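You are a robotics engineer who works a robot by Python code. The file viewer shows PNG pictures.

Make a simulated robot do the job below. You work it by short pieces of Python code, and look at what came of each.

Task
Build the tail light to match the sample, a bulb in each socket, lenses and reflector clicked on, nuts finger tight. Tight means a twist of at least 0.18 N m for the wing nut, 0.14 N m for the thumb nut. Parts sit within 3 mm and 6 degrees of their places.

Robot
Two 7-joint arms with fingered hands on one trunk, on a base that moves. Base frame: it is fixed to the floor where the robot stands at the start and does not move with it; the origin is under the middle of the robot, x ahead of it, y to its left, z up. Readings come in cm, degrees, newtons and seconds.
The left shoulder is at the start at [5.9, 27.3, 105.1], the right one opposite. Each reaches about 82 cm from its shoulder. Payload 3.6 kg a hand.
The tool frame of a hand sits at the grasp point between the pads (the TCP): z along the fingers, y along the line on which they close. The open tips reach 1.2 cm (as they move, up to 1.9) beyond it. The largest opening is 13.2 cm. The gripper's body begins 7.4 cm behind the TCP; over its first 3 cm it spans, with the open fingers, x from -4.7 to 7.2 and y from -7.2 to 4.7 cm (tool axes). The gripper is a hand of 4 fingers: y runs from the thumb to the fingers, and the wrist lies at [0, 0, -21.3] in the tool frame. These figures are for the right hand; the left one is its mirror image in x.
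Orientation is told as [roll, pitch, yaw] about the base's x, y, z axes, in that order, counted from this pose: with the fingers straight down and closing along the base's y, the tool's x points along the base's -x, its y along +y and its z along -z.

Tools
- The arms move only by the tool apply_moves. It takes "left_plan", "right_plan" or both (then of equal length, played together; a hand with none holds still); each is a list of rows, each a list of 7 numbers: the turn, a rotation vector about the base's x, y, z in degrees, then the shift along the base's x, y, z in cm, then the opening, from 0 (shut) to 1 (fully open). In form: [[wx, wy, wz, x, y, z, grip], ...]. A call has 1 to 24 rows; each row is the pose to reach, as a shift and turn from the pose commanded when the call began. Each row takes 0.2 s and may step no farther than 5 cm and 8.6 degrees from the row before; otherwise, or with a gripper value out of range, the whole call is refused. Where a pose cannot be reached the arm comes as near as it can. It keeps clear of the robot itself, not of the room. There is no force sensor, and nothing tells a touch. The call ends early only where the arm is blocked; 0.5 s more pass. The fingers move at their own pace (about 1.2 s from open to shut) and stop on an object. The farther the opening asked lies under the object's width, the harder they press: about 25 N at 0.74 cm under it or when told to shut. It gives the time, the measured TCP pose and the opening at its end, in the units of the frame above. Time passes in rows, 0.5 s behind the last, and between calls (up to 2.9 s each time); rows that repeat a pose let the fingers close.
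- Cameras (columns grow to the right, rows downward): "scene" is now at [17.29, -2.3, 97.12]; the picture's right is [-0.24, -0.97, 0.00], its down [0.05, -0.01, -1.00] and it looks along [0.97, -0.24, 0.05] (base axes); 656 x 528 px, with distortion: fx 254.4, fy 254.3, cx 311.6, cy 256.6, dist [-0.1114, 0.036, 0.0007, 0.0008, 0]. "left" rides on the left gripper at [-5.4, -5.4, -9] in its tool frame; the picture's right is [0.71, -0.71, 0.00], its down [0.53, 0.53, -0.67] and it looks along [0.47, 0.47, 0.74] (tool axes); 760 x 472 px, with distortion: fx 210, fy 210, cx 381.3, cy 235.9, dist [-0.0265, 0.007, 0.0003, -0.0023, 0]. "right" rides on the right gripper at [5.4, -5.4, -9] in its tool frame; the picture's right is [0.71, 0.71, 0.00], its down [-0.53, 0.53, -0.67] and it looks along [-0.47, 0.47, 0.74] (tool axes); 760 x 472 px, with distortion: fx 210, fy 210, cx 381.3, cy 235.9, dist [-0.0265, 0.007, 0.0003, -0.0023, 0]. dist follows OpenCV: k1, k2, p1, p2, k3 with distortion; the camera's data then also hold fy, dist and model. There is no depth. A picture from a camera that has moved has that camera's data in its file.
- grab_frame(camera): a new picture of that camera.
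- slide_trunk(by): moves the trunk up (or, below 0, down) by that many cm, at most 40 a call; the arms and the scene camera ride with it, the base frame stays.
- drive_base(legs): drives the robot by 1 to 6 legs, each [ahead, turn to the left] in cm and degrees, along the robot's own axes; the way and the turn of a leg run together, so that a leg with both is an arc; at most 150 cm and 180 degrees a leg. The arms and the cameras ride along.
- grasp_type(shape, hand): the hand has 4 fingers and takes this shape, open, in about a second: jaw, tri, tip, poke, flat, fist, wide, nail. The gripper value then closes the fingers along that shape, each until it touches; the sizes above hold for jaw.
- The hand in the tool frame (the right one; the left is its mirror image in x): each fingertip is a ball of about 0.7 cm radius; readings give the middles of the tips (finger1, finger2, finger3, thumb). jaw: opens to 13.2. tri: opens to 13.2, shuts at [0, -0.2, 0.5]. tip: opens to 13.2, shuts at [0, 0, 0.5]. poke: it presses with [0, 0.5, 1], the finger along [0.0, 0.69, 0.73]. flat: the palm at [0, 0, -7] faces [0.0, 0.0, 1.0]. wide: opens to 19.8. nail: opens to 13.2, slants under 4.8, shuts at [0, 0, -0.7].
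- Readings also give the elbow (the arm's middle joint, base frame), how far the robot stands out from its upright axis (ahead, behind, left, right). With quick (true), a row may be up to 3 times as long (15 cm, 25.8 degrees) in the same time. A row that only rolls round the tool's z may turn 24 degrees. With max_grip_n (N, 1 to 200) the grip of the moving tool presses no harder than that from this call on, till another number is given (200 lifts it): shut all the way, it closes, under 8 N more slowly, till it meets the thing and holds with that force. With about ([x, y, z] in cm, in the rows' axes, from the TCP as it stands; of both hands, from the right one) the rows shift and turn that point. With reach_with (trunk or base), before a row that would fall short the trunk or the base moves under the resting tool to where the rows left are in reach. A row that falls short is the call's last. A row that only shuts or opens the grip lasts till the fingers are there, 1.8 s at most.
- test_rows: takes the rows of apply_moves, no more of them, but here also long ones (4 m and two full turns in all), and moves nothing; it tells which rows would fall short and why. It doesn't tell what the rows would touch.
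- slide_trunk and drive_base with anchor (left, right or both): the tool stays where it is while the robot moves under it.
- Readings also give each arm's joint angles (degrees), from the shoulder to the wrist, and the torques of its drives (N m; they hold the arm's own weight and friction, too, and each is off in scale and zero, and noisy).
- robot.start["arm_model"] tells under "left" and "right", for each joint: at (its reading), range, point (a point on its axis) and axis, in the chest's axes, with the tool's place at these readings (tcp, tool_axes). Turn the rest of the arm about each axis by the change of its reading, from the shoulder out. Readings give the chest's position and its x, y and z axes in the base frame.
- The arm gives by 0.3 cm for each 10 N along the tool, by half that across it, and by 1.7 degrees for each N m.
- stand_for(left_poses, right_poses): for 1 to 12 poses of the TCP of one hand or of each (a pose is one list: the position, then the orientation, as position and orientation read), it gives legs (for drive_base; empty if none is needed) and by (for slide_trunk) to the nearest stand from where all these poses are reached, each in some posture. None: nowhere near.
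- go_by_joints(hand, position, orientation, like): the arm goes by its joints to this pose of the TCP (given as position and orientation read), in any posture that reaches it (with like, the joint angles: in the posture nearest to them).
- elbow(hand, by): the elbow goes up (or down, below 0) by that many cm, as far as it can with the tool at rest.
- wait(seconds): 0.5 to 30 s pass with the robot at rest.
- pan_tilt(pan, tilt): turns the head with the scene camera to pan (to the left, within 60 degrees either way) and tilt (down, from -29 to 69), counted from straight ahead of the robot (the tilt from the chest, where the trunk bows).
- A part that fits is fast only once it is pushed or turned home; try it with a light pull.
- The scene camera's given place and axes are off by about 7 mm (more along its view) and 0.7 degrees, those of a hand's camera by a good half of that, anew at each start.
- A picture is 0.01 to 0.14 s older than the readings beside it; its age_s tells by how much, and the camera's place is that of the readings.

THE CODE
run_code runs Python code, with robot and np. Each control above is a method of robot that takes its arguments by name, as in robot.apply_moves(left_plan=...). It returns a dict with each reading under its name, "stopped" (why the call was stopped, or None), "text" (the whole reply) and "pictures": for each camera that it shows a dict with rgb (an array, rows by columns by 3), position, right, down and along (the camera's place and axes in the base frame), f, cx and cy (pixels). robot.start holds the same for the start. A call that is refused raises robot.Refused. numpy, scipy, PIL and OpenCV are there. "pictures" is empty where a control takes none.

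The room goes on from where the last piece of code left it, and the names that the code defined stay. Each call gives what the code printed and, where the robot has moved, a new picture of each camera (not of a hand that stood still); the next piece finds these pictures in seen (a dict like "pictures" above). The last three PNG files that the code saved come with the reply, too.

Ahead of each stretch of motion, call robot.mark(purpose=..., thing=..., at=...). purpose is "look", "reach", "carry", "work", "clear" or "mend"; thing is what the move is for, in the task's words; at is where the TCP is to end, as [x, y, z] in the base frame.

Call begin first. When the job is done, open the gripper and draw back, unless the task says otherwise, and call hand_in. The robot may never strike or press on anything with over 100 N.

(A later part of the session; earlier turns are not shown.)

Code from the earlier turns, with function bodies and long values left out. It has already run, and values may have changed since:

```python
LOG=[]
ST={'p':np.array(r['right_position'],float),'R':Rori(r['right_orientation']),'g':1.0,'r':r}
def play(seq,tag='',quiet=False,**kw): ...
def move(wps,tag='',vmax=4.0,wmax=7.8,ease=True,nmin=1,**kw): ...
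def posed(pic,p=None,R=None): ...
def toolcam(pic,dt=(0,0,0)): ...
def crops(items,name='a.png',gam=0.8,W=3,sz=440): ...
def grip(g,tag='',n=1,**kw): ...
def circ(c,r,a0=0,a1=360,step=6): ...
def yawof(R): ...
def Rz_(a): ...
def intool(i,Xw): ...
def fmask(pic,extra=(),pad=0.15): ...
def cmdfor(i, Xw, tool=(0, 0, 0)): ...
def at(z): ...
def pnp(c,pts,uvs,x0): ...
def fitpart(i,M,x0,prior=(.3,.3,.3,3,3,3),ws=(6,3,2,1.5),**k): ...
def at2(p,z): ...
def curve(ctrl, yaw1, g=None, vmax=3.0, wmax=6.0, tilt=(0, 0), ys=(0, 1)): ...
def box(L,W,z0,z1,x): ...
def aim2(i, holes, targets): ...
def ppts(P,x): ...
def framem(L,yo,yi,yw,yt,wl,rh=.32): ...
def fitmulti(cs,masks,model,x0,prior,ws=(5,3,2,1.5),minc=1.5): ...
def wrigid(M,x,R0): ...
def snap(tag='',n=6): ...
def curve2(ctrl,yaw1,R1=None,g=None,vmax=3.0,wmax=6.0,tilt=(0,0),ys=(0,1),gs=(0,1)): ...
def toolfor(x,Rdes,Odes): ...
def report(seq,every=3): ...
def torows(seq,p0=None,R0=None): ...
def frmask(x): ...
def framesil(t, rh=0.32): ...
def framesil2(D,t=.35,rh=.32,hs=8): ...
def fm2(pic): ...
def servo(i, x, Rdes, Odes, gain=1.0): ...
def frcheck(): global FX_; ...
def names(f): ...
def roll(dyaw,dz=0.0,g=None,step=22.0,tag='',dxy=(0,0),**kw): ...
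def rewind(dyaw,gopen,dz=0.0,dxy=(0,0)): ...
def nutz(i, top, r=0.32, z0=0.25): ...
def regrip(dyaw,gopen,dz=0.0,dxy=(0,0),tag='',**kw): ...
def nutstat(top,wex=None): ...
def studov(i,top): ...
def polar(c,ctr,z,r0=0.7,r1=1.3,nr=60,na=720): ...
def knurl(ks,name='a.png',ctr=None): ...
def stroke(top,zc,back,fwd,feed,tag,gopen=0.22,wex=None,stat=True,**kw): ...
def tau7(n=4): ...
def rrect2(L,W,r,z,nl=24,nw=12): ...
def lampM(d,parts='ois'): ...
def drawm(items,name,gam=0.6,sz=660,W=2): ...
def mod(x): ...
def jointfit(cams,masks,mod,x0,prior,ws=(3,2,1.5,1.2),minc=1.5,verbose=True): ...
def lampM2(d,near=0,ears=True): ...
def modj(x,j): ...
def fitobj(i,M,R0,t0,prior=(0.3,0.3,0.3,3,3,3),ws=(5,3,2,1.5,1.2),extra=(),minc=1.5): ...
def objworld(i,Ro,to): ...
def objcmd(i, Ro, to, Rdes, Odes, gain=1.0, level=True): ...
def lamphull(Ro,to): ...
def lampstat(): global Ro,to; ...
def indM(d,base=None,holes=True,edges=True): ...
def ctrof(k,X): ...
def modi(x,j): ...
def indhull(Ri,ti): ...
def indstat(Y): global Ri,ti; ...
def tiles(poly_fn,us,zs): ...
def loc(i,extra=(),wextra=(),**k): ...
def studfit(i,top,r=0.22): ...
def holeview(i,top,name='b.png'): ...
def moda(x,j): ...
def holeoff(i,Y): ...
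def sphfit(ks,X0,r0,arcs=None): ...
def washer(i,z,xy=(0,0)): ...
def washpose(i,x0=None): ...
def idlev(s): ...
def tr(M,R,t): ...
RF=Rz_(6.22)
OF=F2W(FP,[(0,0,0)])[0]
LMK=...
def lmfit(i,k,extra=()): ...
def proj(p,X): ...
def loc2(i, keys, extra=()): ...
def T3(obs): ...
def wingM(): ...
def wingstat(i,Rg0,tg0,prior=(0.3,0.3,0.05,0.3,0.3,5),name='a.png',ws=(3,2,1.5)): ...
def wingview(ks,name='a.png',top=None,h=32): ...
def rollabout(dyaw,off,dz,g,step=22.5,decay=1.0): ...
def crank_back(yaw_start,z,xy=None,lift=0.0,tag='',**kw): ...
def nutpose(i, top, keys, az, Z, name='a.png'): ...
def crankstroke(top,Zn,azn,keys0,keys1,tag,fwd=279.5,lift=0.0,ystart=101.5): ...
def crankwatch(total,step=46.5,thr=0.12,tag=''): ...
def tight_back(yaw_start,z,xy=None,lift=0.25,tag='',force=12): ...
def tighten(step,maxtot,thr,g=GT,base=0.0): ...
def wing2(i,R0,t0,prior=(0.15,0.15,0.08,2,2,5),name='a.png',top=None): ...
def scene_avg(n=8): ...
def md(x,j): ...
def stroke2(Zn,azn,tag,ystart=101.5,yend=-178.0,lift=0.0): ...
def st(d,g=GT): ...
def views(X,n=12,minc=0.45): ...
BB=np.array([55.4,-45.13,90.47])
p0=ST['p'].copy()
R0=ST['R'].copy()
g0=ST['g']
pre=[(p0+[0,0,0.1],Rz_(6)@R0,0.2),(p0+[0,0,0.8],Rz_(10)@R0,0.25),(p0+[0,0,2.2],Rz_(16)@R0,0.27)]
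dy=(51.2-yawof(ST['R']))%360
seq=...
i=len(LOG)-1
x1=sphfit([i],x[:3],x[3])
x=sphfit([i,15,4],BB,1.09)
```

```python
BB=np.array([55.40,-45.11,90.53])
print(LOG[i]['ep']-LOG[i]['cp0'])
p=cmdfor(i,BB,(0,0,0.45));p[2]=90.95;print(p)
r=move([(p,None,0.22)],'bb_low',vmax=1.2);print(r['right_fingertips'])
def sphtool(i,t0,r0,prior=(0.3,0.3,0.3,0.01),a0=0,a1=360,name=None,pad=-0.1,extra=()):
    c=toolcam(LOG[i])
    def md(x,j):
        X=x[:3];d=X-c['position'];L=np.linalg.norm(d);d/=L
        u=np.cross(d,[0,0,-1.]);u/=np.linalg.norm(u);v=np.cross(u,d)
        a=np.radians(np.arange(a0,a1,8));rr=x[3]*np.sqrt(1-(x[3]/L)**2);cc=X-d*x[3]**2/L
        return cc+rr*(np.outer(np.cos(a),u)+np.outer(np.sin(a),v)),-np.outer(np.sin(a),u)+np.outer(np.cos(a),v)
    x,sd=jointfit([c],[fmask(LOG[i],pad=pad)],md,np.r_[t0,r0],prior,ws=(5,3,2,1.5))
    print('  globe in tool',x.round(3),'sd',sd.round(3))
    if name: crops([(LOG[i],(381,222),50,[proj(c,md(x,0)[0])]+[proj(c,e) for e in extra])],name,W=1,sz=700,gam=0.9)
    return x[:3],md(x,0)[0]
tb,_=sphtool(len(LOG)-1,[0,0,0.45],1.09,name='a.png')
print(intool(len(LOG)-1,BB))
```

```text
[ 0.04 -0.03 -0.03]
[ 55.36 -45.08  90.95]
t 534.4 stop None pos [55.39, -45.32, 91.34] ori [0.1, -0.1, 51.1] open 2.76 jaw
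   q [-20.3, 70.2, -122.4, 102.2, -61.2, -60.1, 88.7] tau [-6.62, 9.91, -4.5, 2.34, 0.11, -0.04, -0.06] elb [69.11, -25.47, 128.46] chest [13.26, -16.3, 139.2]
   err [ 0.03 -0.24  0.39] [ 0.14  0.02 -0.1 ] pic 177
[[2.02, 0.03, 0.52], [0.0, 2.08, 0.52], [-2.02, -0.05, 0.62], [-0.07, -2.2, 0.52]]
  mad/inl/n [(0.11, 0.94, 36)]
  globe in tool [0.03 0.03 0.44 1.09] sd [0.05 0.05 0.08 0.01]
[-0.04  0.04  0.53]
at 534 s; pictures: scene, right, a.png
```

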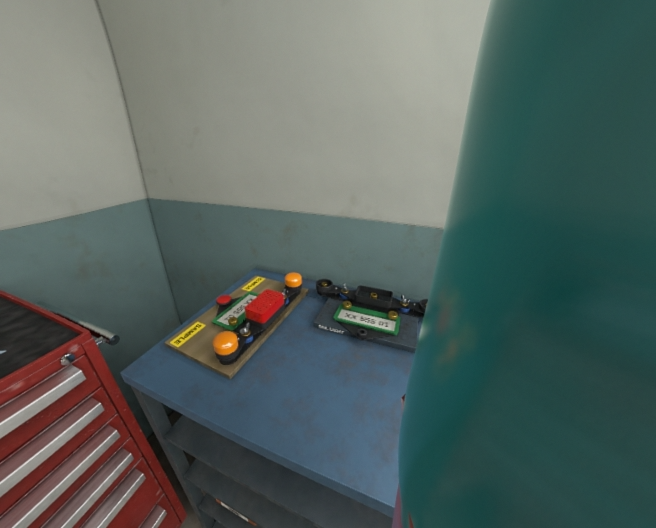

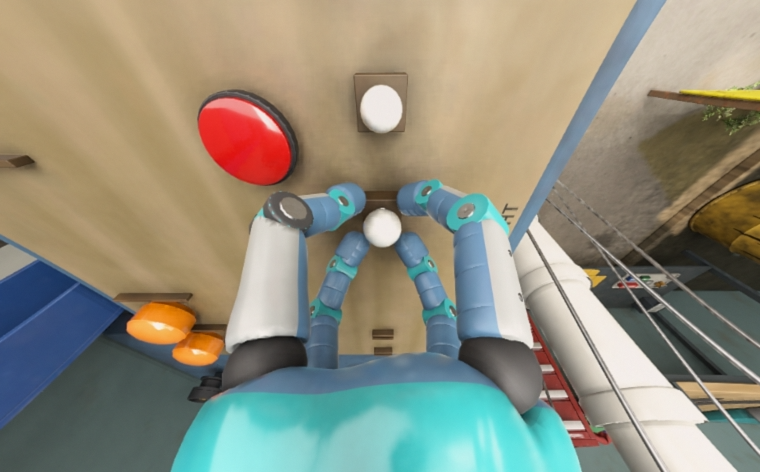

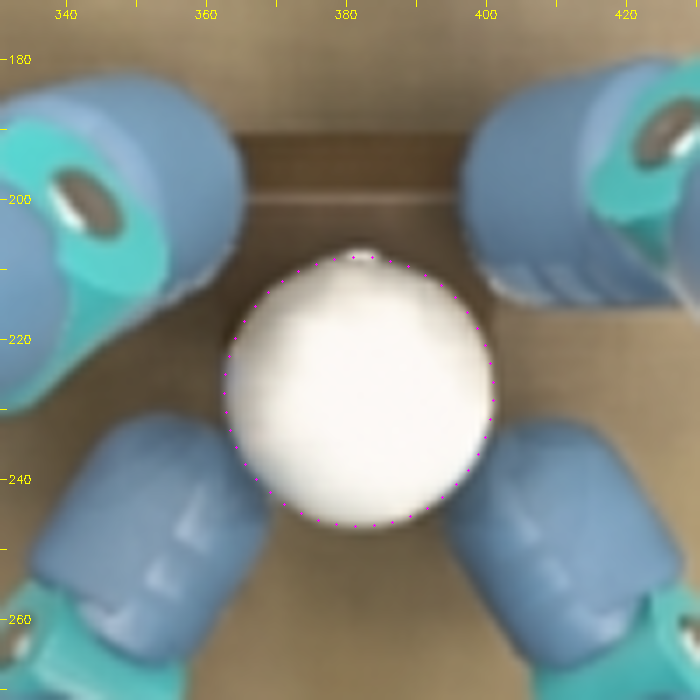

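```python
r=grip(0.0,'bb_grip',max_grip_n=5);print(r['right_fingertips'])
robot.mark(purpose='carry',thing='big bulb',at=[80.25,8.46,93.8])
p=ST['p'].copy();R=ST['R'].copy()
r=play([(p+[0,0,z],R,0.0) for z in (0.3,0.8,1.5,2.6)],'bb_lift');print(r['right_fingertips'])
i=len(LOG)-1
tb0,_=sphtool(i-1,tb,1.09)
tb,_=sphtool(i,tb0,1.09)
crops([(LOG[k],(381,215),45,[]) for k in (i-1,i)],'a.png',W=2,sz=660,gam=0.9)
```

```text
t 535.6 stop None pos [55.4, -45.33, 91.36] ori [0.1, -0.1, 51.1] open 1.61 jaw
   q [-20.3, 70.2, -122.4, 102.2, -61.2, -60.2, 88.6] tau [-6.6, 8.94, -4.41, 1.99, 0.03, -0.04, -0.03] elb [69.11, -25.47, 128.46] chest [13.25, -16.3, 139.2]
   err [ 0.04 -0.25  0.41] [ 0.14  0.02 -0.1 ] pic 178
[[1.07, 0.0, 0.32], [-0.05, 1.08, 0.33], [-1.1, -0.03, 0.25], [-0.02, -1.16, 0.37]]
t 536.9 stop None pos [55.44, -45.16, 93.89] ori [0.1, -0.1, 51.1] open 1.51 jaw
   q [-21.1, 73.7, -123.2, 106.6, -63.2, -61.7, 87.3] tau [-6.98, 9.74, -4.5, 2.19, -0.07, -0.09, 0.03] elb [69.84, -25.15, 130.21] chest [13.26, -16.3, 139.2]
   err [ 0.08 -0.08  0.34] [ 0.14  0.02 -0.1 ] pic 179
[[1.07, 0.0, 0.32], [-0.05, 1.08, 0.33], [-1.1, -0.03, 0.25], [-0.02, -1.16, 0.37]]
  mad/inl/n [(0.41, 0.6, 5)]
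  globe in tool [ 0.09 -0.12  0.53  1.09] sd [0.15 0.14 0.29 0.01]
  mad/inl/n [(0.48, 0.5, 10)]
  globe in tool [ 0.92 -0.08  0.52  1.09] sd [0.11 0.12 0.27 0.01]
at 537 s; pictures: scene, right, a.png
```

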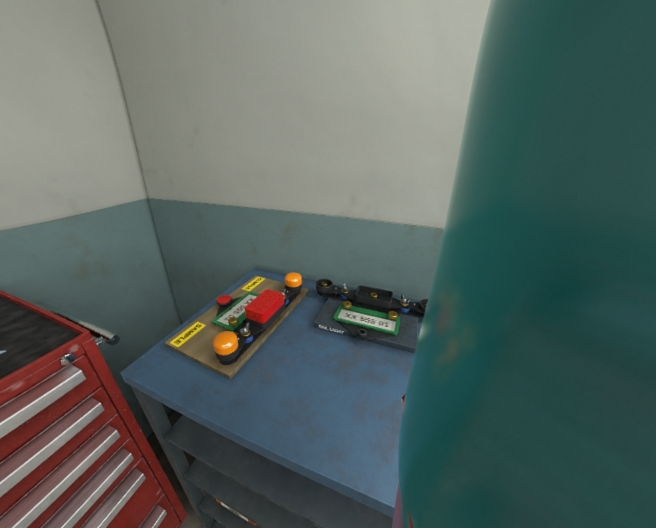

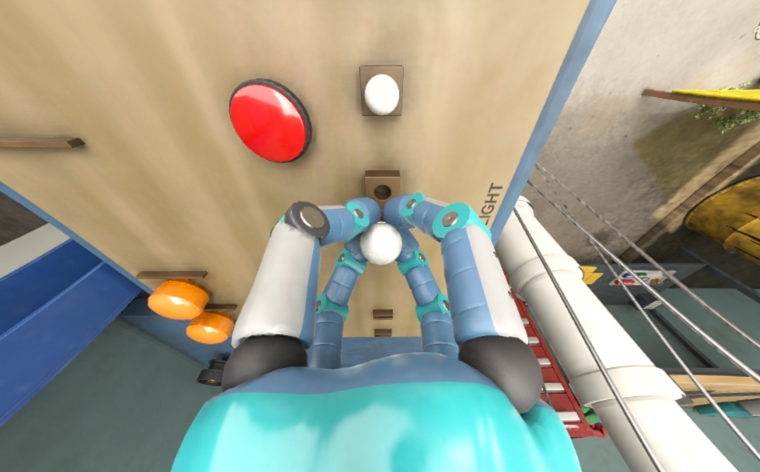

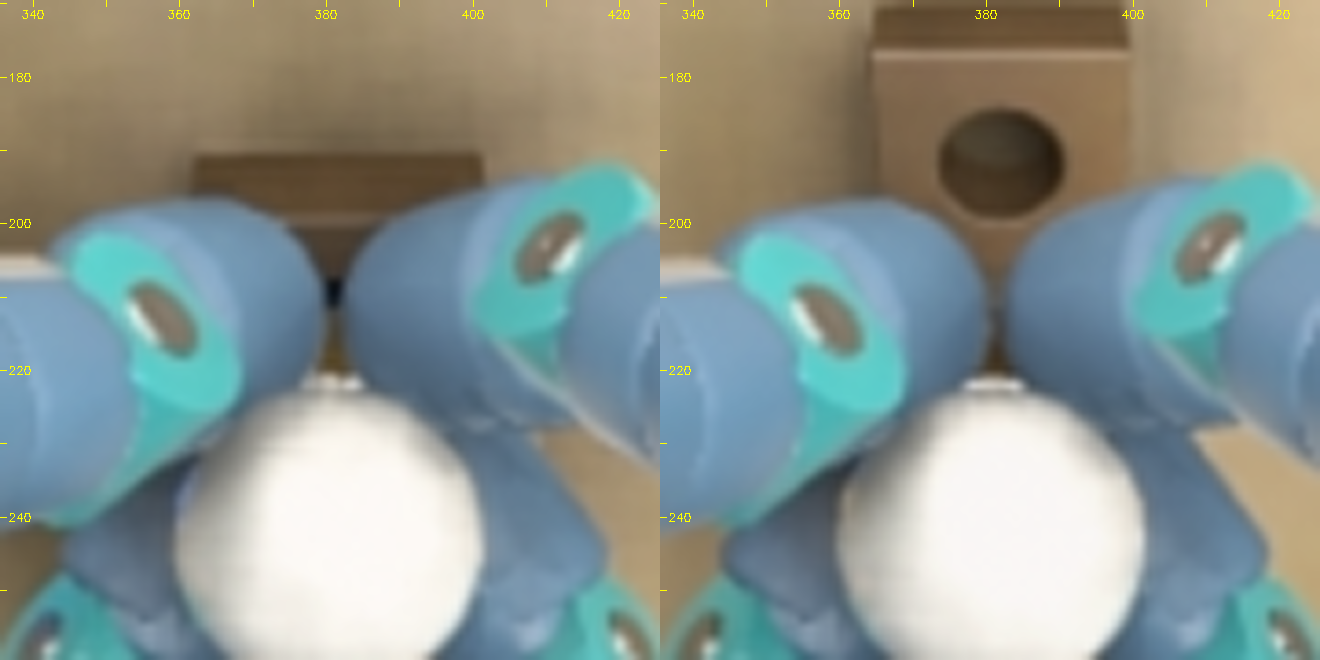

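```python
def globe(i,t0,r0,prior=(0.1,0.1,0.3,0.01),a0=-45,a1=226,name=None,extra=(),ws=(5,3,2,1.5)):
    c=toolcam(LOG[i])
    def md(x,j):
        X=x[:3];d=X-c['position'];L=np.linalg.norm(d);d/=L
        u=np.cross(d,[0,0,-1.]);u/=np.linalg.norm(u);v=np.cross(u,d)
        a=np.radians(np.arange(a0,a1,8));rr=x[3]*np.sqrt(1-(x[3]/L)**2);cc=X-d*x[3]**2/L
        return cc+rr*(np.outer(np.cos(a),u)+np.outer(np.sin(a),v)),-np.outer(np.sin(a),u)+np.outer(np.cos(a),v)
    x,sd=jointfit([c],[None],md,np.r_[t0,r0],prior,ws=ws)
    print('  globe in tool',x.round(3),'sd',sd.round(3))
    if name: crops([(LOG[i],(381,222),50,[proj(c,md(x,0)[0])]+[proj(c,e) for e in extra])],name,W=1,sz=700,gam=0.9)
    return x[:3]
tb=globe(i,[0,0,-0.8],1.09)
SK=OF+RF@(LMK['L'][1]+[0,0,1.47]);print(LMK['L'][1],SK)
p0=ST['p'].copy()
pe=SK+[0,0,tb[2]+2.1+1.0]
seq=curve2([(p0[0],p0[1],99),(54,-20,100),(58,8,100),(pe[0],pe[1],99.5),pe],0,vmax=3.4)
report(seq,3)
r=play(seq,'bb_over');print(r['right_fingertips'])
i=len(LOG)-1
BH=[np.array([(1.2*np.cos(t),1.2*np.sin(t),z) for t in np.arange(12)*np.pi/6 for z in (-1.9,1.4)])]
loc2(i,['L','B','N1'],BH)
def sockov(i,S,rs=(0.57,0.89)): return np.vstack([(circ(S,r_,0,360,12)[0]-LOG[i]['ep'])@LOG[i]['eR'] for r_ in rs])
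tb=globe(i,tb,1.09,name='a.png',extra=[sockov(i,SK),circ(tb+[0,0,2.1],0.5,0,360,15)[0]])
print('socket in tool',intool(i,SK))
```

```text
mad/inl/n [(0.1, 0.97, 34)]
  globe in tool [-0.01 -0.02 -0.86  1.09] sd [0.04 0.04 0.06 0.01]
[0.   0.   1.08] [80.25  8.46 92.24]
rows 21 test True maxstep [ 6.  5.  2. 10. 14.  4. 11.] wall [44.4 48.2] ikerr 0.01
[[ -20.   76. -124.  110.  -63.  -62.   85.    0.   70.  -25.  131.]
 [  -8.   89. -124.  129.  -55.  -55.   74.    0.   73.  -20.  137.]
 [   7.  101. -121.  139.  -36.  -43.   61.    0.   73.  -17.  143.]
 [  25.  108. -116.  141.   -1.  -33.   38.    0.   72.  -15.  146.]
 [  39.  108. -109.  132.   41.  -30.    6.    0.   72.  -14.  147.]
 [  47.  103. -106.  115.   75.  -31.  -24.    0.   72.  -12.  145.]
 [  48.   95. -104.   91.  106.  -33.  -57.    0.   72.   -8.  142.]
 [  43.   89. -101.   76.  118.  -33.  -72.    0.   72.   -7.  139.]]
t 541.6 stop None pos [80.17, 8.16, 94.74] ori [0.1, -0.1, 51.1] open 1.56 jaw
   q [35.2, 89.5, -91.3, 76.8, 114.1, -35.5, -69.8] tau [5.19, 12.4, 2.88, -1.7, 0.07, 0.0, -0.09] elb [72.0, -7.92, 139.08] chest [13.19, -16.26, 139.57]
   err [-0.08 -0.3   0.25] [ 0.14  0.02 -0.1 ] pic 180
[[1.07, 0.0, 0.32], [-0.05, 1.08, 0.33], [-1.1, -0.03, 0.25], [-0.02, -0.95, 0.34]]
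 pic 180 bb_over [ 0.03 -0.04  0.08 -0.01  0.03 -0.1 ] sd [0.02 0.02 0.03] 87 mad 0.23
  loc2 shift [-0.03  0.06 -0.05] sd [0.   0.   0.01] ep-cmd [ 0.02 -0.09  0.03]
  mad/inl/n [(0.14, 0.94, 34)]
  globe in tool [-0.01  0.01 -0.89  1.09] sd [0.04 0.04 0.06 0.01]
socket in tool [-0.06  0.07  2.27]
at 542 s; pictures: scene, right, a.png
```

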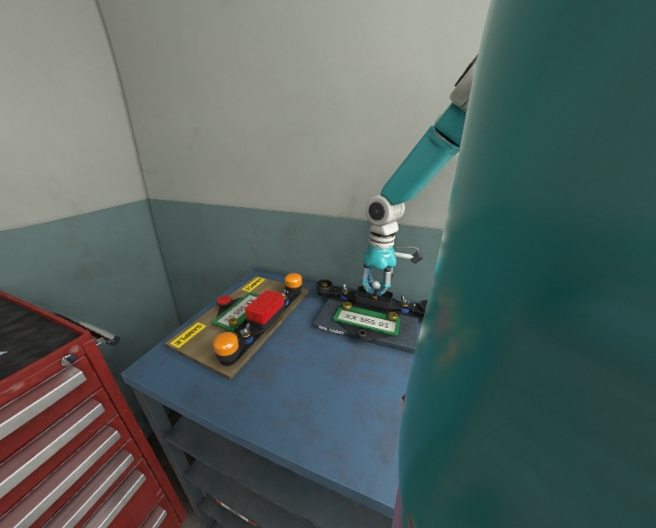

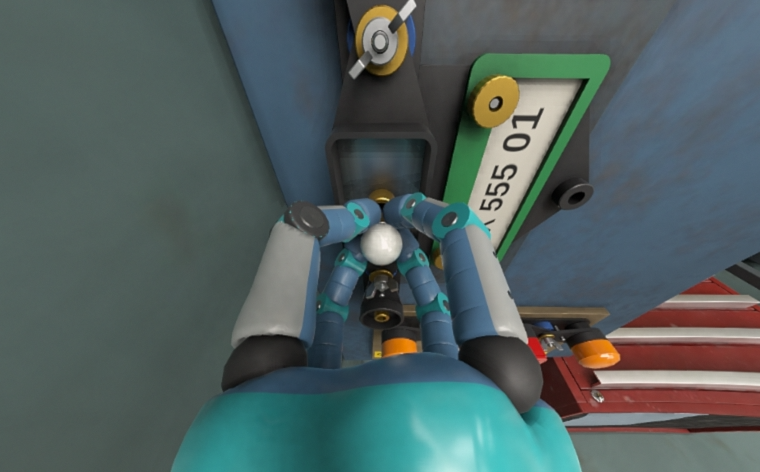

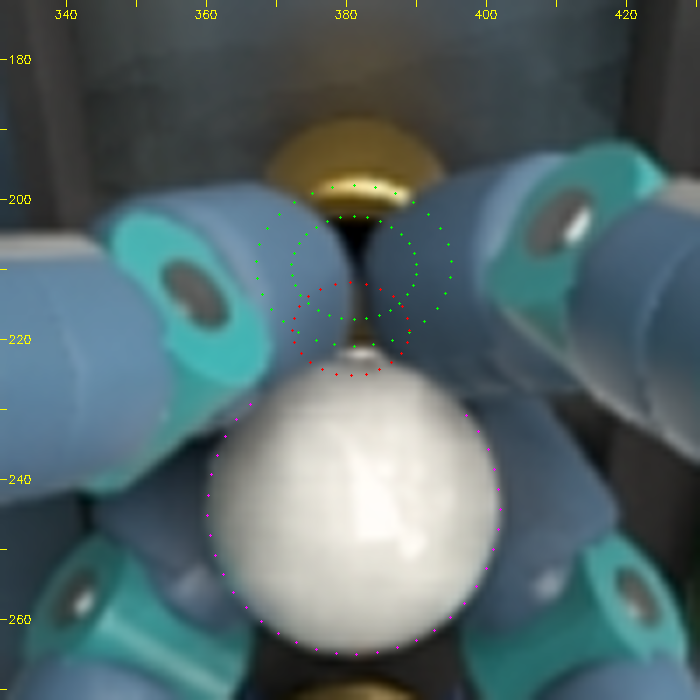

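```python
tbase=np.array([-0.01,0.03,tb[2]+2.1])
p=cmdfor(i,SK+[0,0,0.2],tbase);print(p-ST['p'])
r=move([(p,None,None)],'bb_near',vmax=0.35);print(r['right_fingertips'])
i=len(LOG)-1
loc2(i,['L','B','N1'],BH)
tb=globe(i,tb,1.09,name='a.png',extra=[sockov(i,SK),circ(tb+[0,0,2.1],0.5,0,360,15)[0]])
print('socket in tool',intool(i,SK))
```

```text
[-0.    0.06 -0.86]
t 542.7 stop None pos [80.25, 8.38, 93.9] ori [0.1, -0.1, 51.1] open 1.56 jaw
   q [34.6, 87.9, -91.2, 75.2, 114.3, -35.0, -70.1] tau [5.22, 12.16, 2.95, -1.41, 0.0, -0.03, -0.05] elb [72.09, -7.39, 138.15] chest [13.21, -16.26, 139.57]
   err [ 0.   -0.14  0.27] [ 0.14  0.02 -0.1 ] pic 181
[[1.07, 0.0, 0.32], [-0.05, 1.08, 0.33], [-1.1, -0.03, 0.25], [-0.02, -0.95, 0.34]]
 pic 181 bb_near [-0.   -0.04  0.02 -0.03 -0.02 -0.06] sd [0.02 0.02 0.03] 88 mad 0.21
  loc2 shift [-0.03  0.04 -0.06] sd [0.   0.   0.01] ep-cmd [-0.01 -0.02 -0.05]
  mad/inl/n [(0.15, 0.97, 34)]
  globe in tool [-0.02  0.01 -0.9   1.09] sd [0.04 0.04 0.06 0.01]
socket in tool [ 0.03 -0.03  1.34]
at 543 s; pictures: scene, right, a.png
```

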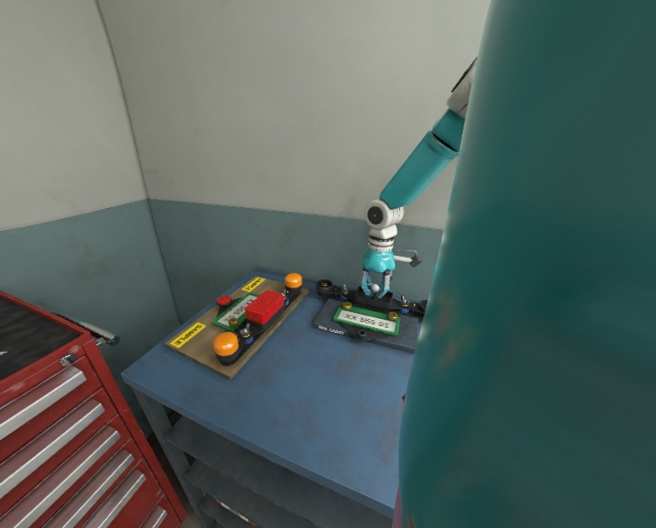

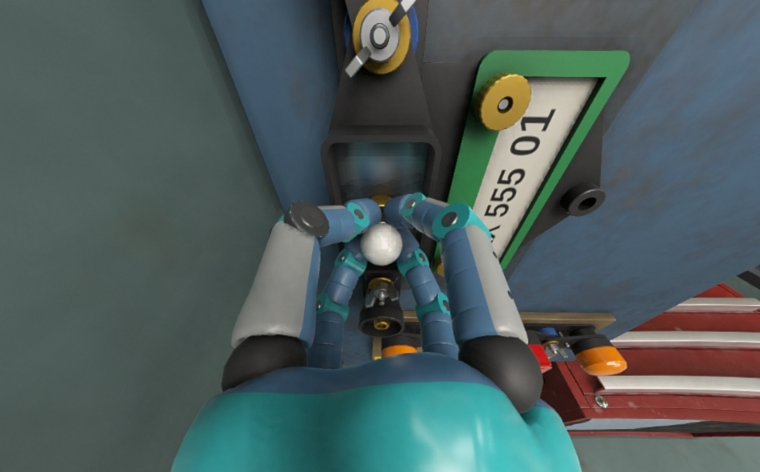

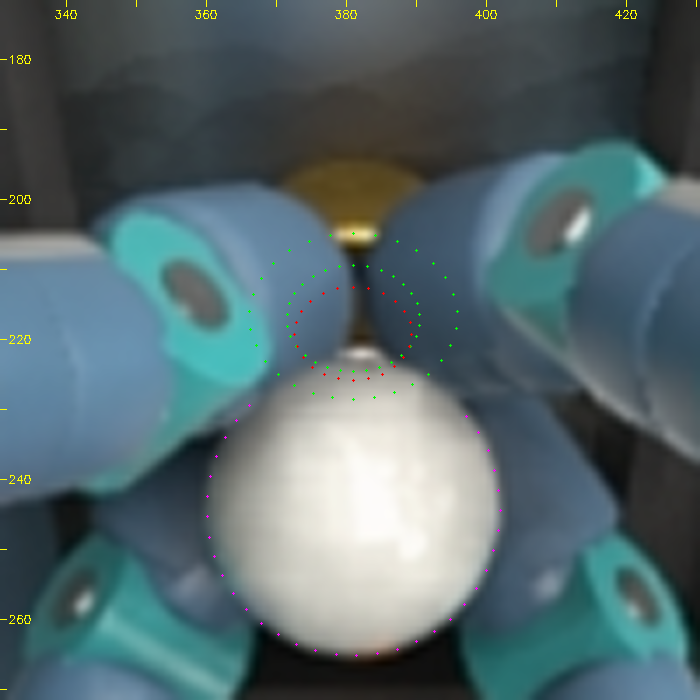

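```python
p=cmdfor(i,SK,(-0.015,0.02,0.88));p[:2]=ST['p'][:2]+0.7*(p[:2]-ST['p'][:2]);print(p-ST['p'])
r=move([(p,None,None)],'bb_in',vmax=0.2,ease=False);print(r['right_fingertips'])
i=len(LOG)-1
loc2(i,['L','B','N1'],BH)
tb=globe(i,tb,1.09,name='a.png',extra=[sockov(i,SK),circ(tb+[0,0,2.1],0.5,0,360,15)[0]])
print('socket in tool',intool(i,SK))
```

```text
[ 0.01 -0.05 -0.46]
t 543.8 stop None pos [80.19, 8.24, 93.55] ori [0.1, -0.1, 51.1] open 1.36 jaw
   q [34.3, 87.6, -91.1, 74.9, 114.4, -34.8, -70.3] tau [4.94, 11.54, 2.5, -1.29, -0.02, -0.04, 0.0] elb [72.08, -7.42, 137.82] chest [13.19, -16.27, 139.57]
   err [-0.07 -0.23  0.38] [ 0.14  0.02 -0.1 ] pic 182
[[0.79, 0.0, 0.19], [-0.05, 0.73, 0.2], [-0.76, -0.06, 0.25], [0.03, -0.89, 0.29]]
 pic 182 bb_in [ 0.01  0.01  0.1  -0.03  0.01 -0.01] sd [0.02 0.01 0.03] 88 mad 0.21
  loc2 shift [-0.01  0.01 -0.03] sd [0.   0.   0.01] ep-cmd [ 0.   -0.05  0.19]
  mad/inl/n [(0.14, 0.91, 34)]
  globe in tool [-0.03 -0.08 -1.08  1.09] sd [0.05 0.05 0.07 0.01]
socket in tool [-0.03  0.03  1.12]
at 544 s; pictures: scene, right, a.png
```

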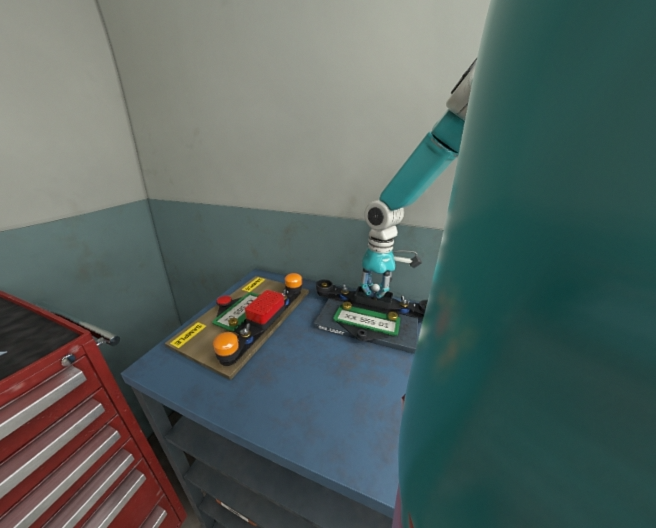

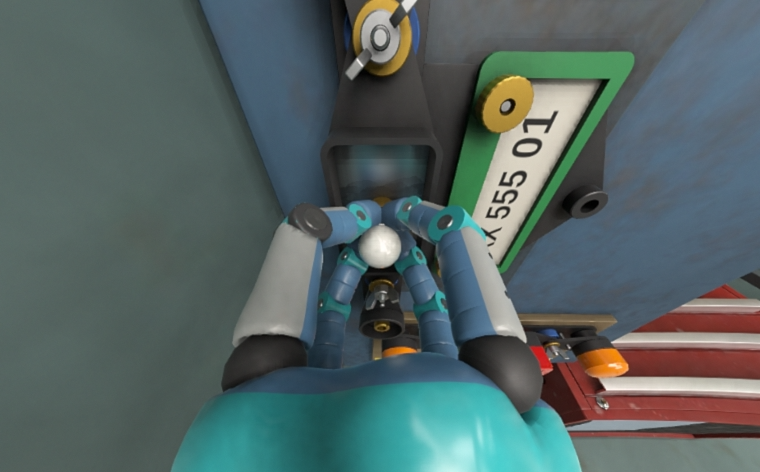

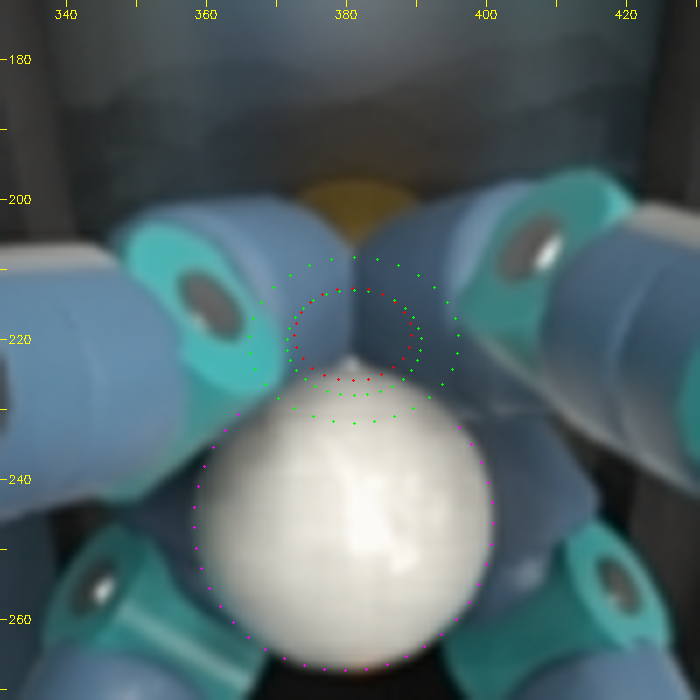

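```python
robot.mark(purpose='work',thing='big bulb',at=[80.25,8.46,93.6])
p=ST['p'].copy();R=ST['R'].copy();p[2]=93.68
r=play([(p,R,0.05),(p,R,0.10)],'bb_in2',max_grip_n=3);print(r['right_fingertips'])
i=len(LOG)-1
loc2(i,['L','B','N1'],BH)
tb=globe(i,tb+[0,0.05,0.25],1.09,name='a.png',extra=[sockov(i,SK),circ(tb+[0,0,2.1],0.5,0,360,15)[0]])
print('socket in tool',intool(i,SK))
```

```text
t 545.3 stop None pos [80.18, 8.35, 93.9] ori [0.1, -0.1, 51.1] open 1.31 jaw
   q [34.5, 88.3, -91.0, 75.6, 114.1, -35.1, -69.9] tau [5.82, 12.54, 2.82, -1.68, 0.06, -0.12, -0.07] elb [72.02, -7.45, 138.2] chest [13.22, -16.26, 139.57]
   err [-0.08 -0.12  0.22] [ 0.14  0.02 -0.1 ] pic 183
[[1.23, 0.04, 0.47], [0.09, 1.17, 0.51], [-1.19, -0.01, 0.55], [0.04, -1.24, 0.45]]
 pic 183 bb_in2 [-0.02 -0.03  0.06 -0.05 -0.02 -0.01] sd [0.02 0.02 0.03] 91 mad 0.24
  loc2 shift [-0.    0.01 -0.03] sd [0.   0.   0.01] ep-cmd [-0.   -0.04  0.04]
  mad/inl/n [(0.16, 0.88, 34)]
  globe in tool [-0.03  0.01 -0.77  1.06] sd [0.08 0.08 0.11 0.02]
socket in tool [-0.02  0.02  1.47]
at 545 s; pictures: scene, right, a.png
```

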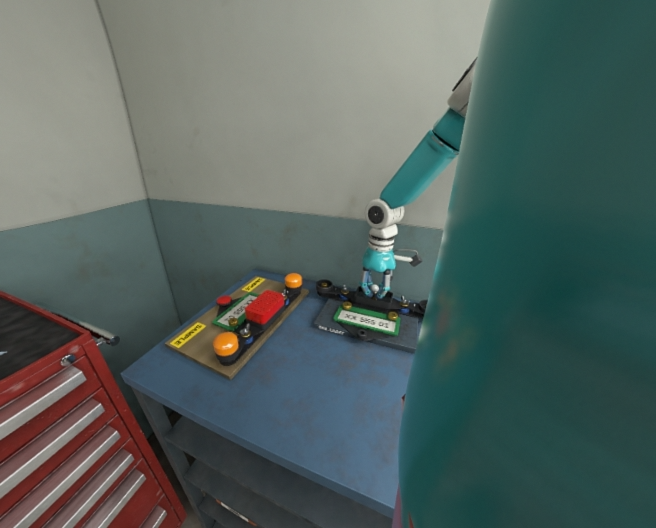

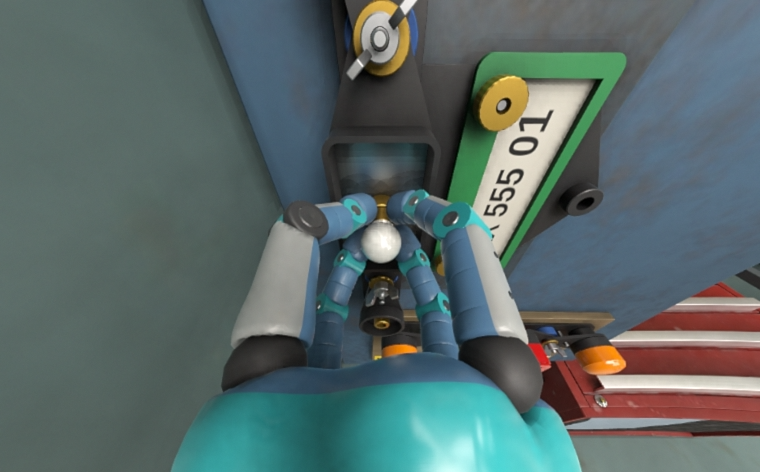

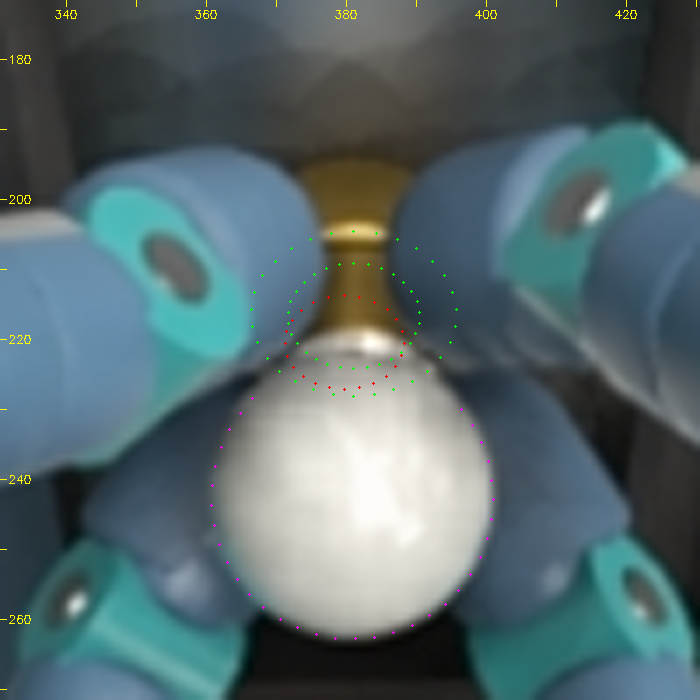

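```python
crops([(LOG[k],(381,212),20,[]) for k in (179,181,183)],'a.png',W=3,sz=600,gam=0.55)
for k in (179,180,181,183):
    print(k,[(v,LOG[k]['rgb'][v,380:383].mean(0).round().astype(int).tolist()) for v in range(202,226)])
```

```text
179 [(202, [107, 82, 58]), (203, [106, 81, 56]), (204, [104, 81, 58]), (205, [99, 80, 60]), (206, [91, 77, 61]), (207, [84, 77, 66]), (208, [84, 81, 76]), (209, [81, 83, 83]), (210, [80, 84, 86]), (211, [78, 83, 87]), (212, [69, 75, 80]), (213, [68, 73, 79]), (214, [71, 75, 79]), (215, [69, 72, 74]), (216, [64, 65, 64]), (217, [60, 58, 53]), (218, [58, 52, 44]), (219, [58, 50, 37]), (220, [68, 59, 45]), (221, [130, 123, 111]), (222, [194, 189, 180]), (223, [154, 149, 141]), (224, [177, 173, 163]), (225, [214, 208, 198])]
180 [(202, [60, 47, 20]), (203, [22, 15, 1]), (204, [1, 0, 0]), (205, [0, 1, 2]), (206, [3, 6, 10]), (207, [9, 15, 21]), (208, [20, 28, 37]), (209, [31, 41, 52]), (210, [41, 53, 66]), (211, [45, 57, 69]), (212, [52, 63, 73]), (213, [58, 67, 75]), (214, [59, 67, 73]), (215, [58, 66, 71]), (216, [59, 65, 68]), (217, [58, 63, 63]), (218, [54, 56, 52]), (219, [55, 54, 46]), (220, [51, 48, 39]), (221, [84, 80, 73]), (222, [159, 156, 151]), (223, [120, 119, 115]), (224, [123, 122, 117]), (225, [147, 145, 139])]
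181 [(202, [93, 73, 27]), (203, [102, 80, 25]), (204, [158, 135, 68]), (205, [222, 200, 132]), (206, [126, 111, 61]), (207, [46, 40, 16]), (208, [39, 41, 36]), (209, [41, 48, 54]), (210, [41, 53, 65]), (211, [44, 58, 70]), (212, [51, 63, 74]), (213, [57, 67, 76]), (214, [58, 68, 75]), (215, [57, 66, 72]), (216, [57, 65, 70]), (217, [57, 63, 64]), (218, [55, 56, 53]), (219, [54, 53, 47]), (220, [49, 46, 39]), (221, [86, 82, 77]), (222, [167, 164, 159]), (223, [125, 123, 119]), (224, [125, 124, 119]), (225, [148, 146, 140])]
183 [(202, [94, 73, 22]), (203, [124, 99, 36]), (204, [208, 180, 105]), (205, [206, 180, 104]), (206, [119, 96, 34]), (207, [86, 65, 14]), (208, [106, 84, 38]), (209, [105, 83, 37]), (210, [102, 81, 34]), (211, [101, 79, 33]), (212, [101, 79, 33]), (213, [102, 80, 34]), (214, [105, 82, 35]), (215, [106, 84, 36]), (216, [109, 85, 36]), (217, [111, 88, 39]), (218, [131, 109, 64]), (219, [179, 161, 126]), (220, [196, 184, 163]), (221, [190, 183, 169]), (222, [135, 130, 119]), (223, [147, 143, 133]), (224, [159, 155, 147]), (225, [168, 164, 156])]
at 545 s; pictures: a.png
```

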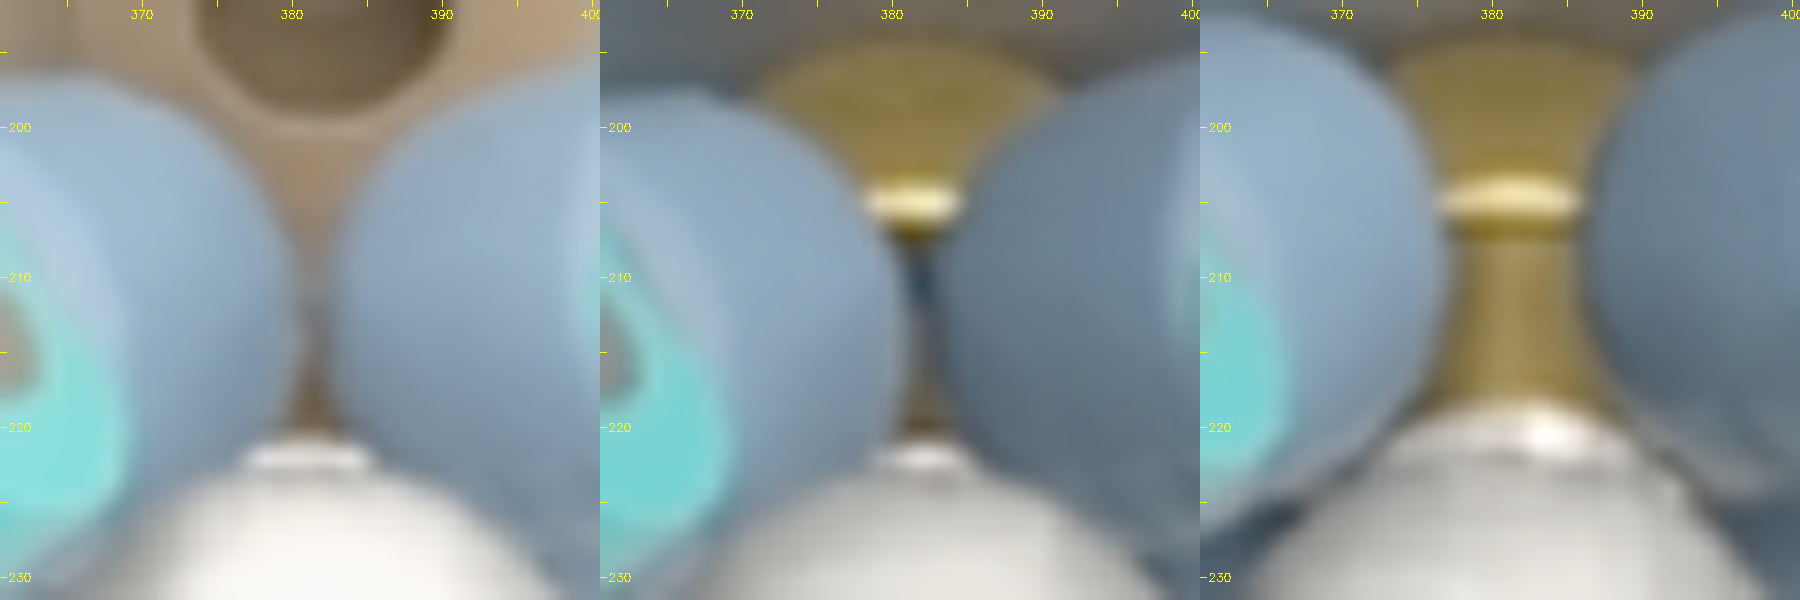

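```python
p=ST['p']-[0,0,0.1]
r=play([(p,R,0.135)],'bb_in3');print(r['right_fingertips'])
i=len(LOG)-1
loc2(i,['L','B','N1'],BH)
tb=globe(i,[0,0,-0.6],1.09,name=None,prior=(0.1,0.1,0.3,0.003))
print('socket in tool',intool(i,SK))
crops([(LOG[i],(381,222),45,[proj(toolcam(LOG[i]),sockov(i,SK))]),(LOG[i],(381,212),20,[])],'a.png',W=2,sz=660,gam=0.6)
```

```text
t 546.0 stop None pos [80.27, 8.25, 93.99] ori [0.1, -0.1, 51.1] open 1.74 jaw
   q [34.4, 88.2, -90.9, 75.4, 114.3, -35.1, -70.1] tau [5.18, 11.91, 2.74, -1.38, -0.03, -0.07, -0.01] elb [72.02, -7.45, 138.2] chest [13.21, -16.26, 139.57]
   err [ 0.01 -0.22  0.41] [ 0.14  0.02 -0.1 ] pic 184
[[1.52, 0.0, 0.5], [0.07, 1.56, 0.47], [-1.55, 0.04, 0.5], [0.05, -1.51, 0.43]]
 pic 184 bb_in3 [ 0.01  0.03  0.06 -0.01 -0.02 -0.02] sd [0.02 0.02 0.03] 91 mad 0.22
  loc2 shift [-0.01  0.04 -0.04] sd [0.   0.   0.01] ep-cmd [ 0.05 -0.03  0.08]
  mad/inl/n [(0.24, 0.76, 34)]
  globe in tool [-0.54  0.61 -0.31  1.09] sd [0.06 0.06 0.07 0.  ]
socket in tool [0.02 0.06 1.42]
at 546 s; pictures: scene, right, a.png
```

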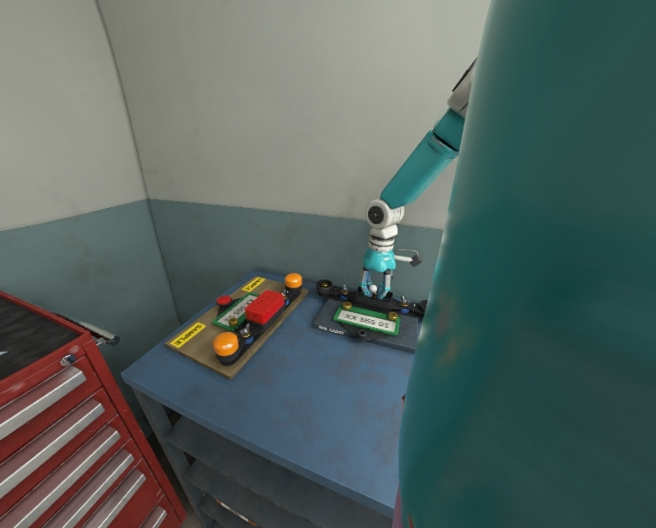

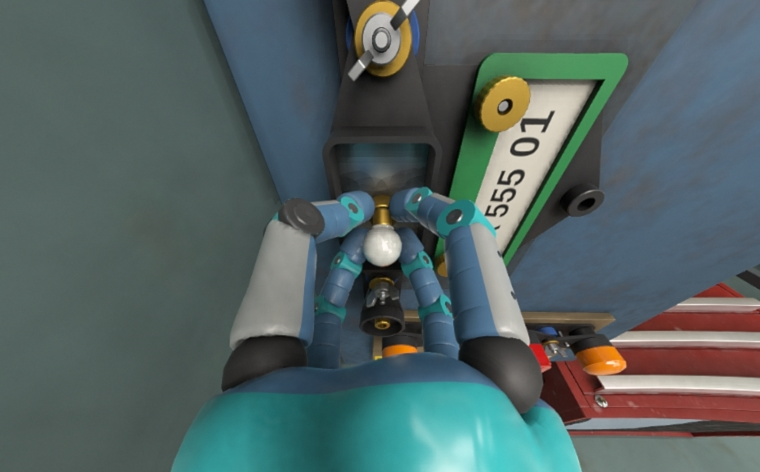

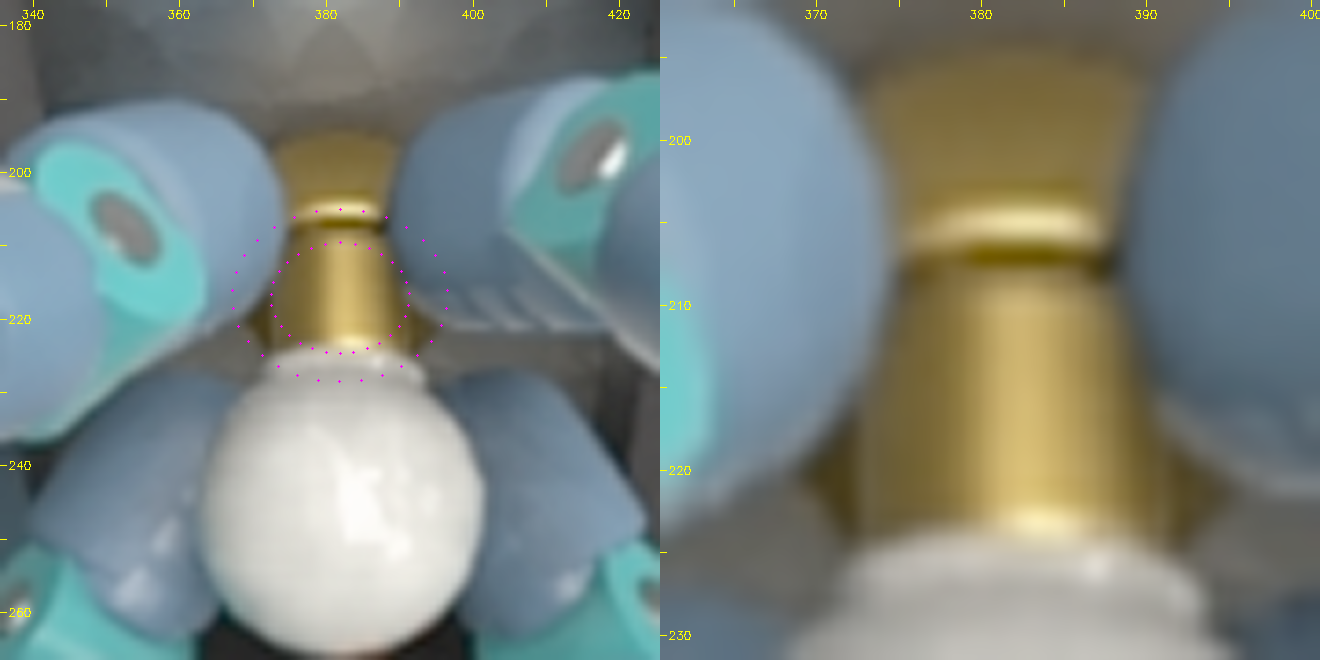

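```python
robot.mark(purpose='mend',thing='big bulb',at=[80.27,8.3,94.2])
dc=np.array([0.108,-0.994,0])
p=ST['p'].copy();g=ST['g']
r=play([(p+dc*0.24*f+[0,0,0.65*f],R,g) for f in (0.25,0.5,0.75,1.0)],'bb_up');print(r['right_fingertips'])
i=len(LOG)-1
loc2(i,['L','B','N1'],BH)
tb=globe(i,[0,0,-0.3],1.09,name=None,prior=(0.3,0.3,0.3,0.003),ws=(7,5,3,2,1.5))
print('socket in tool',intool(i,SK))
crops([(LOG[i],(381,222),45,[proj(toolcam(LOG[i]),sockov(i,SK))]),(LOG[i],(381,212),20,[])],'a.png',W=2,sz=660,gam=0.6)
```

```text
t 547.1 stop None pos [80.21, 7.99, 94.4] ori [0.1, -0.1, 51.1] open 1.76 jaw
   q [34.5, 89.2, -90.9, 76.6, 113.9, -35.1, -69.7] tau [4.93, 12.66, 2.87, -1.07, -0.07, -0.04, 0.01] elb [72.03, -7.88, 138.87] chest [13.21, -16.26, 139.57]
   err [-0.07 -0.24  0.17] [ 0.14  0.02 -0.1 ] pic 185
[[1.52, 0.0, 0.5], [0.07, 1.56, 0.47], [-1.55, 0.04, 0.5], [0.05, -1.51, 0.43]]
 pic 185 bb_up [ 0.   -0.    0.03 -0.03 -0.04 -0.01] sd [0.02 0.02 0.03] 93 mad 0.29
  loc2 shift [-0.01  0.06 -0.03] sd [0.   0.01 0.01] ep-cmd [-0.02  0.   -0.05]
  mad/inl/n [(0.29, 0.82, 34)]
  globe in tool [-0.37  0.45  0.19  1.09] sd [0.06 0.05 0.07 0.  ]
socket in tool [-0.16  0.15  1.94]
at 547 s; pictures: scene, right, a.png
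```

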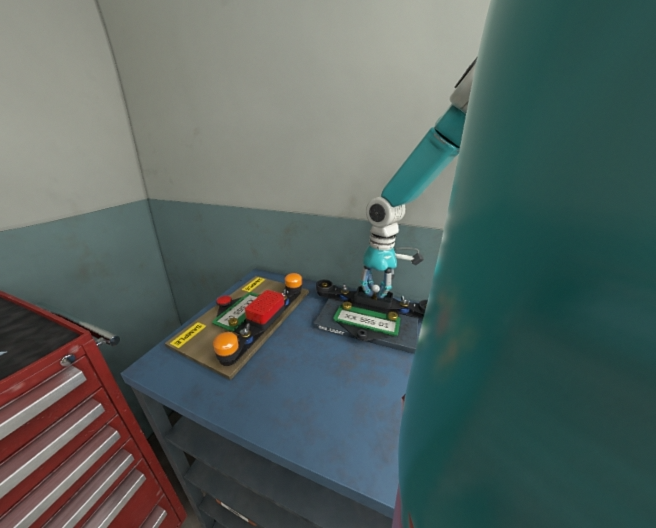

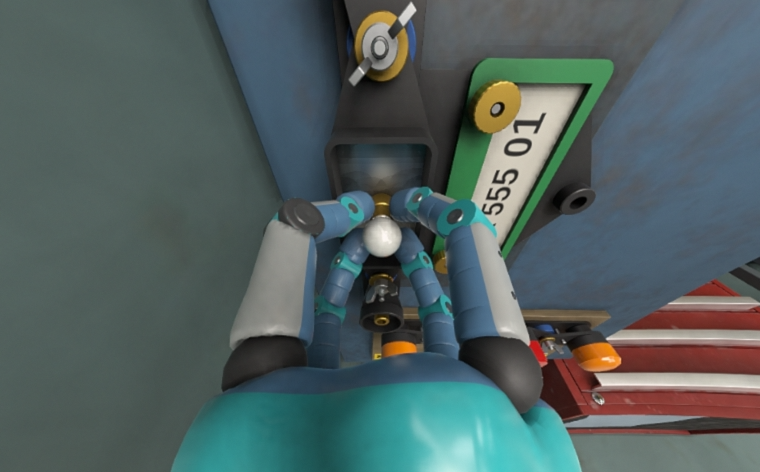

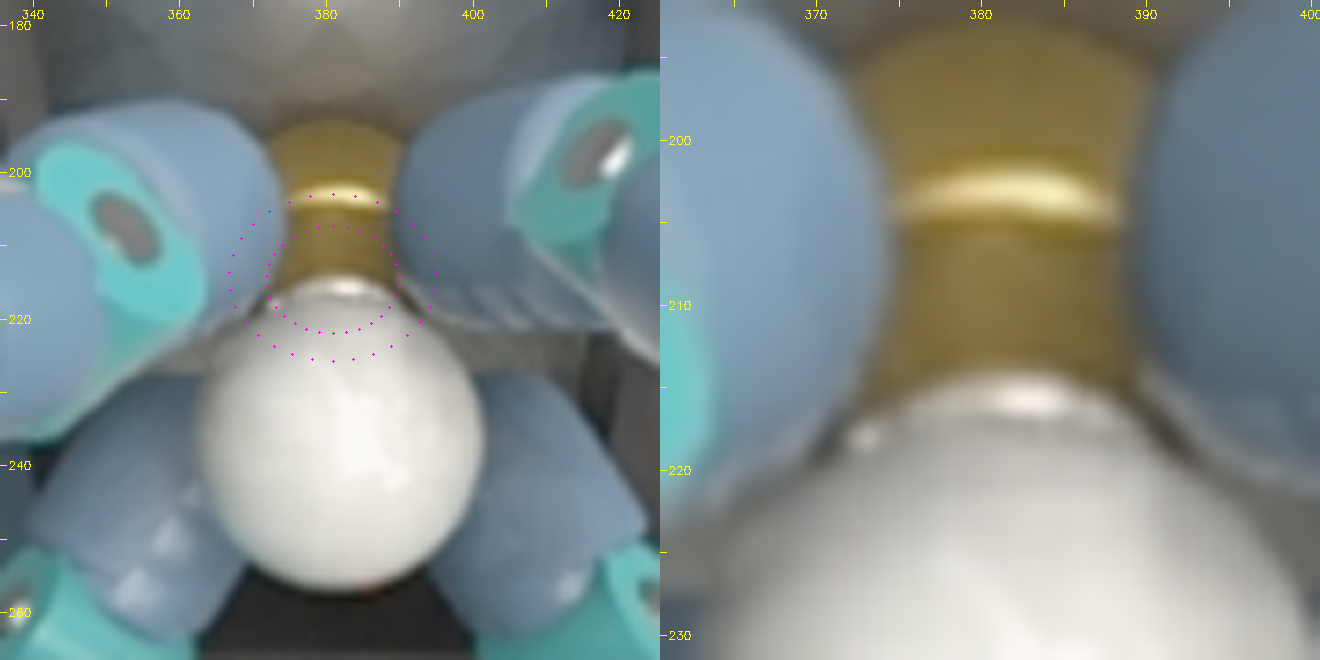

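```python
p=ST['p'].copy()
r=play([(p+[0,0,0.18],R,g),(p-dc*0.12+[0,0,0.33],R,g),(p-dc*0.25+[0,0,0.33],R,g)],'bb_up2');print(r['right_fingertips'])
i=len(LOG)-1
loc2(i,['L','B','N1'],BH)
tb=globe(i,[0,0.04,-0.35],1.06,name=None,prior=(0.03,0.03,0.3,0.05),ws=(5,3,2,1.5))
print('socket in tool',intool(i,SK))
crops([(LOG[i],(381,222),45,[proj(toolcam(LOG[i]),sockov(i,SK))]),(LOG[i],(381,210),20,[])],'a.png',W=2,sz=660,gam=0.6)
```

```text
t 548.2 stop None pos [80.29, 8.3, 94.93] ori [0.1, -0.1, 51.1] open 1.76 jaw
   q [35.0, 89.7, -90.6, 77.0, 113.6, -35.8, -69.4] tau [5.8, 12.1, 3.09, -1.68, 0.09, -0.16, -0.07] elb [72.1, -7.84, 139.09] chest [13.21, -16.26, 139.57]
   err [ 0.03 -0.18  0.37] [ 0.14  0.02 -0.1 ] pic 186
[[1.52, 0.0, 0.5], [0.07, 1.56, 0.47], [-1.55, 0.04, 0.5], [0.05, -1.51, 0.43]]
 pic 186 bb_up2 [ 0.01 -0.02  0.08 -0.06  0.01 -0.03] sd [0.02 0.02 0.03] 89 mad 0.24
  loc2 shift [-0.01  0.06 -0.03] sd [0.   0.01 0.01] ep-cmd [ 0.04 -0.    0.1 ]
  mad/inl/n [(0.34, 0.79, 34)]
  globe in tool [ 0.03  0.06 -0.01  1.05] sd [0.05 0.05 0.08 0.01]
socket in tool [0.04 0.02 2.41]
at 548 s; pictures: scene, right, a.png
```

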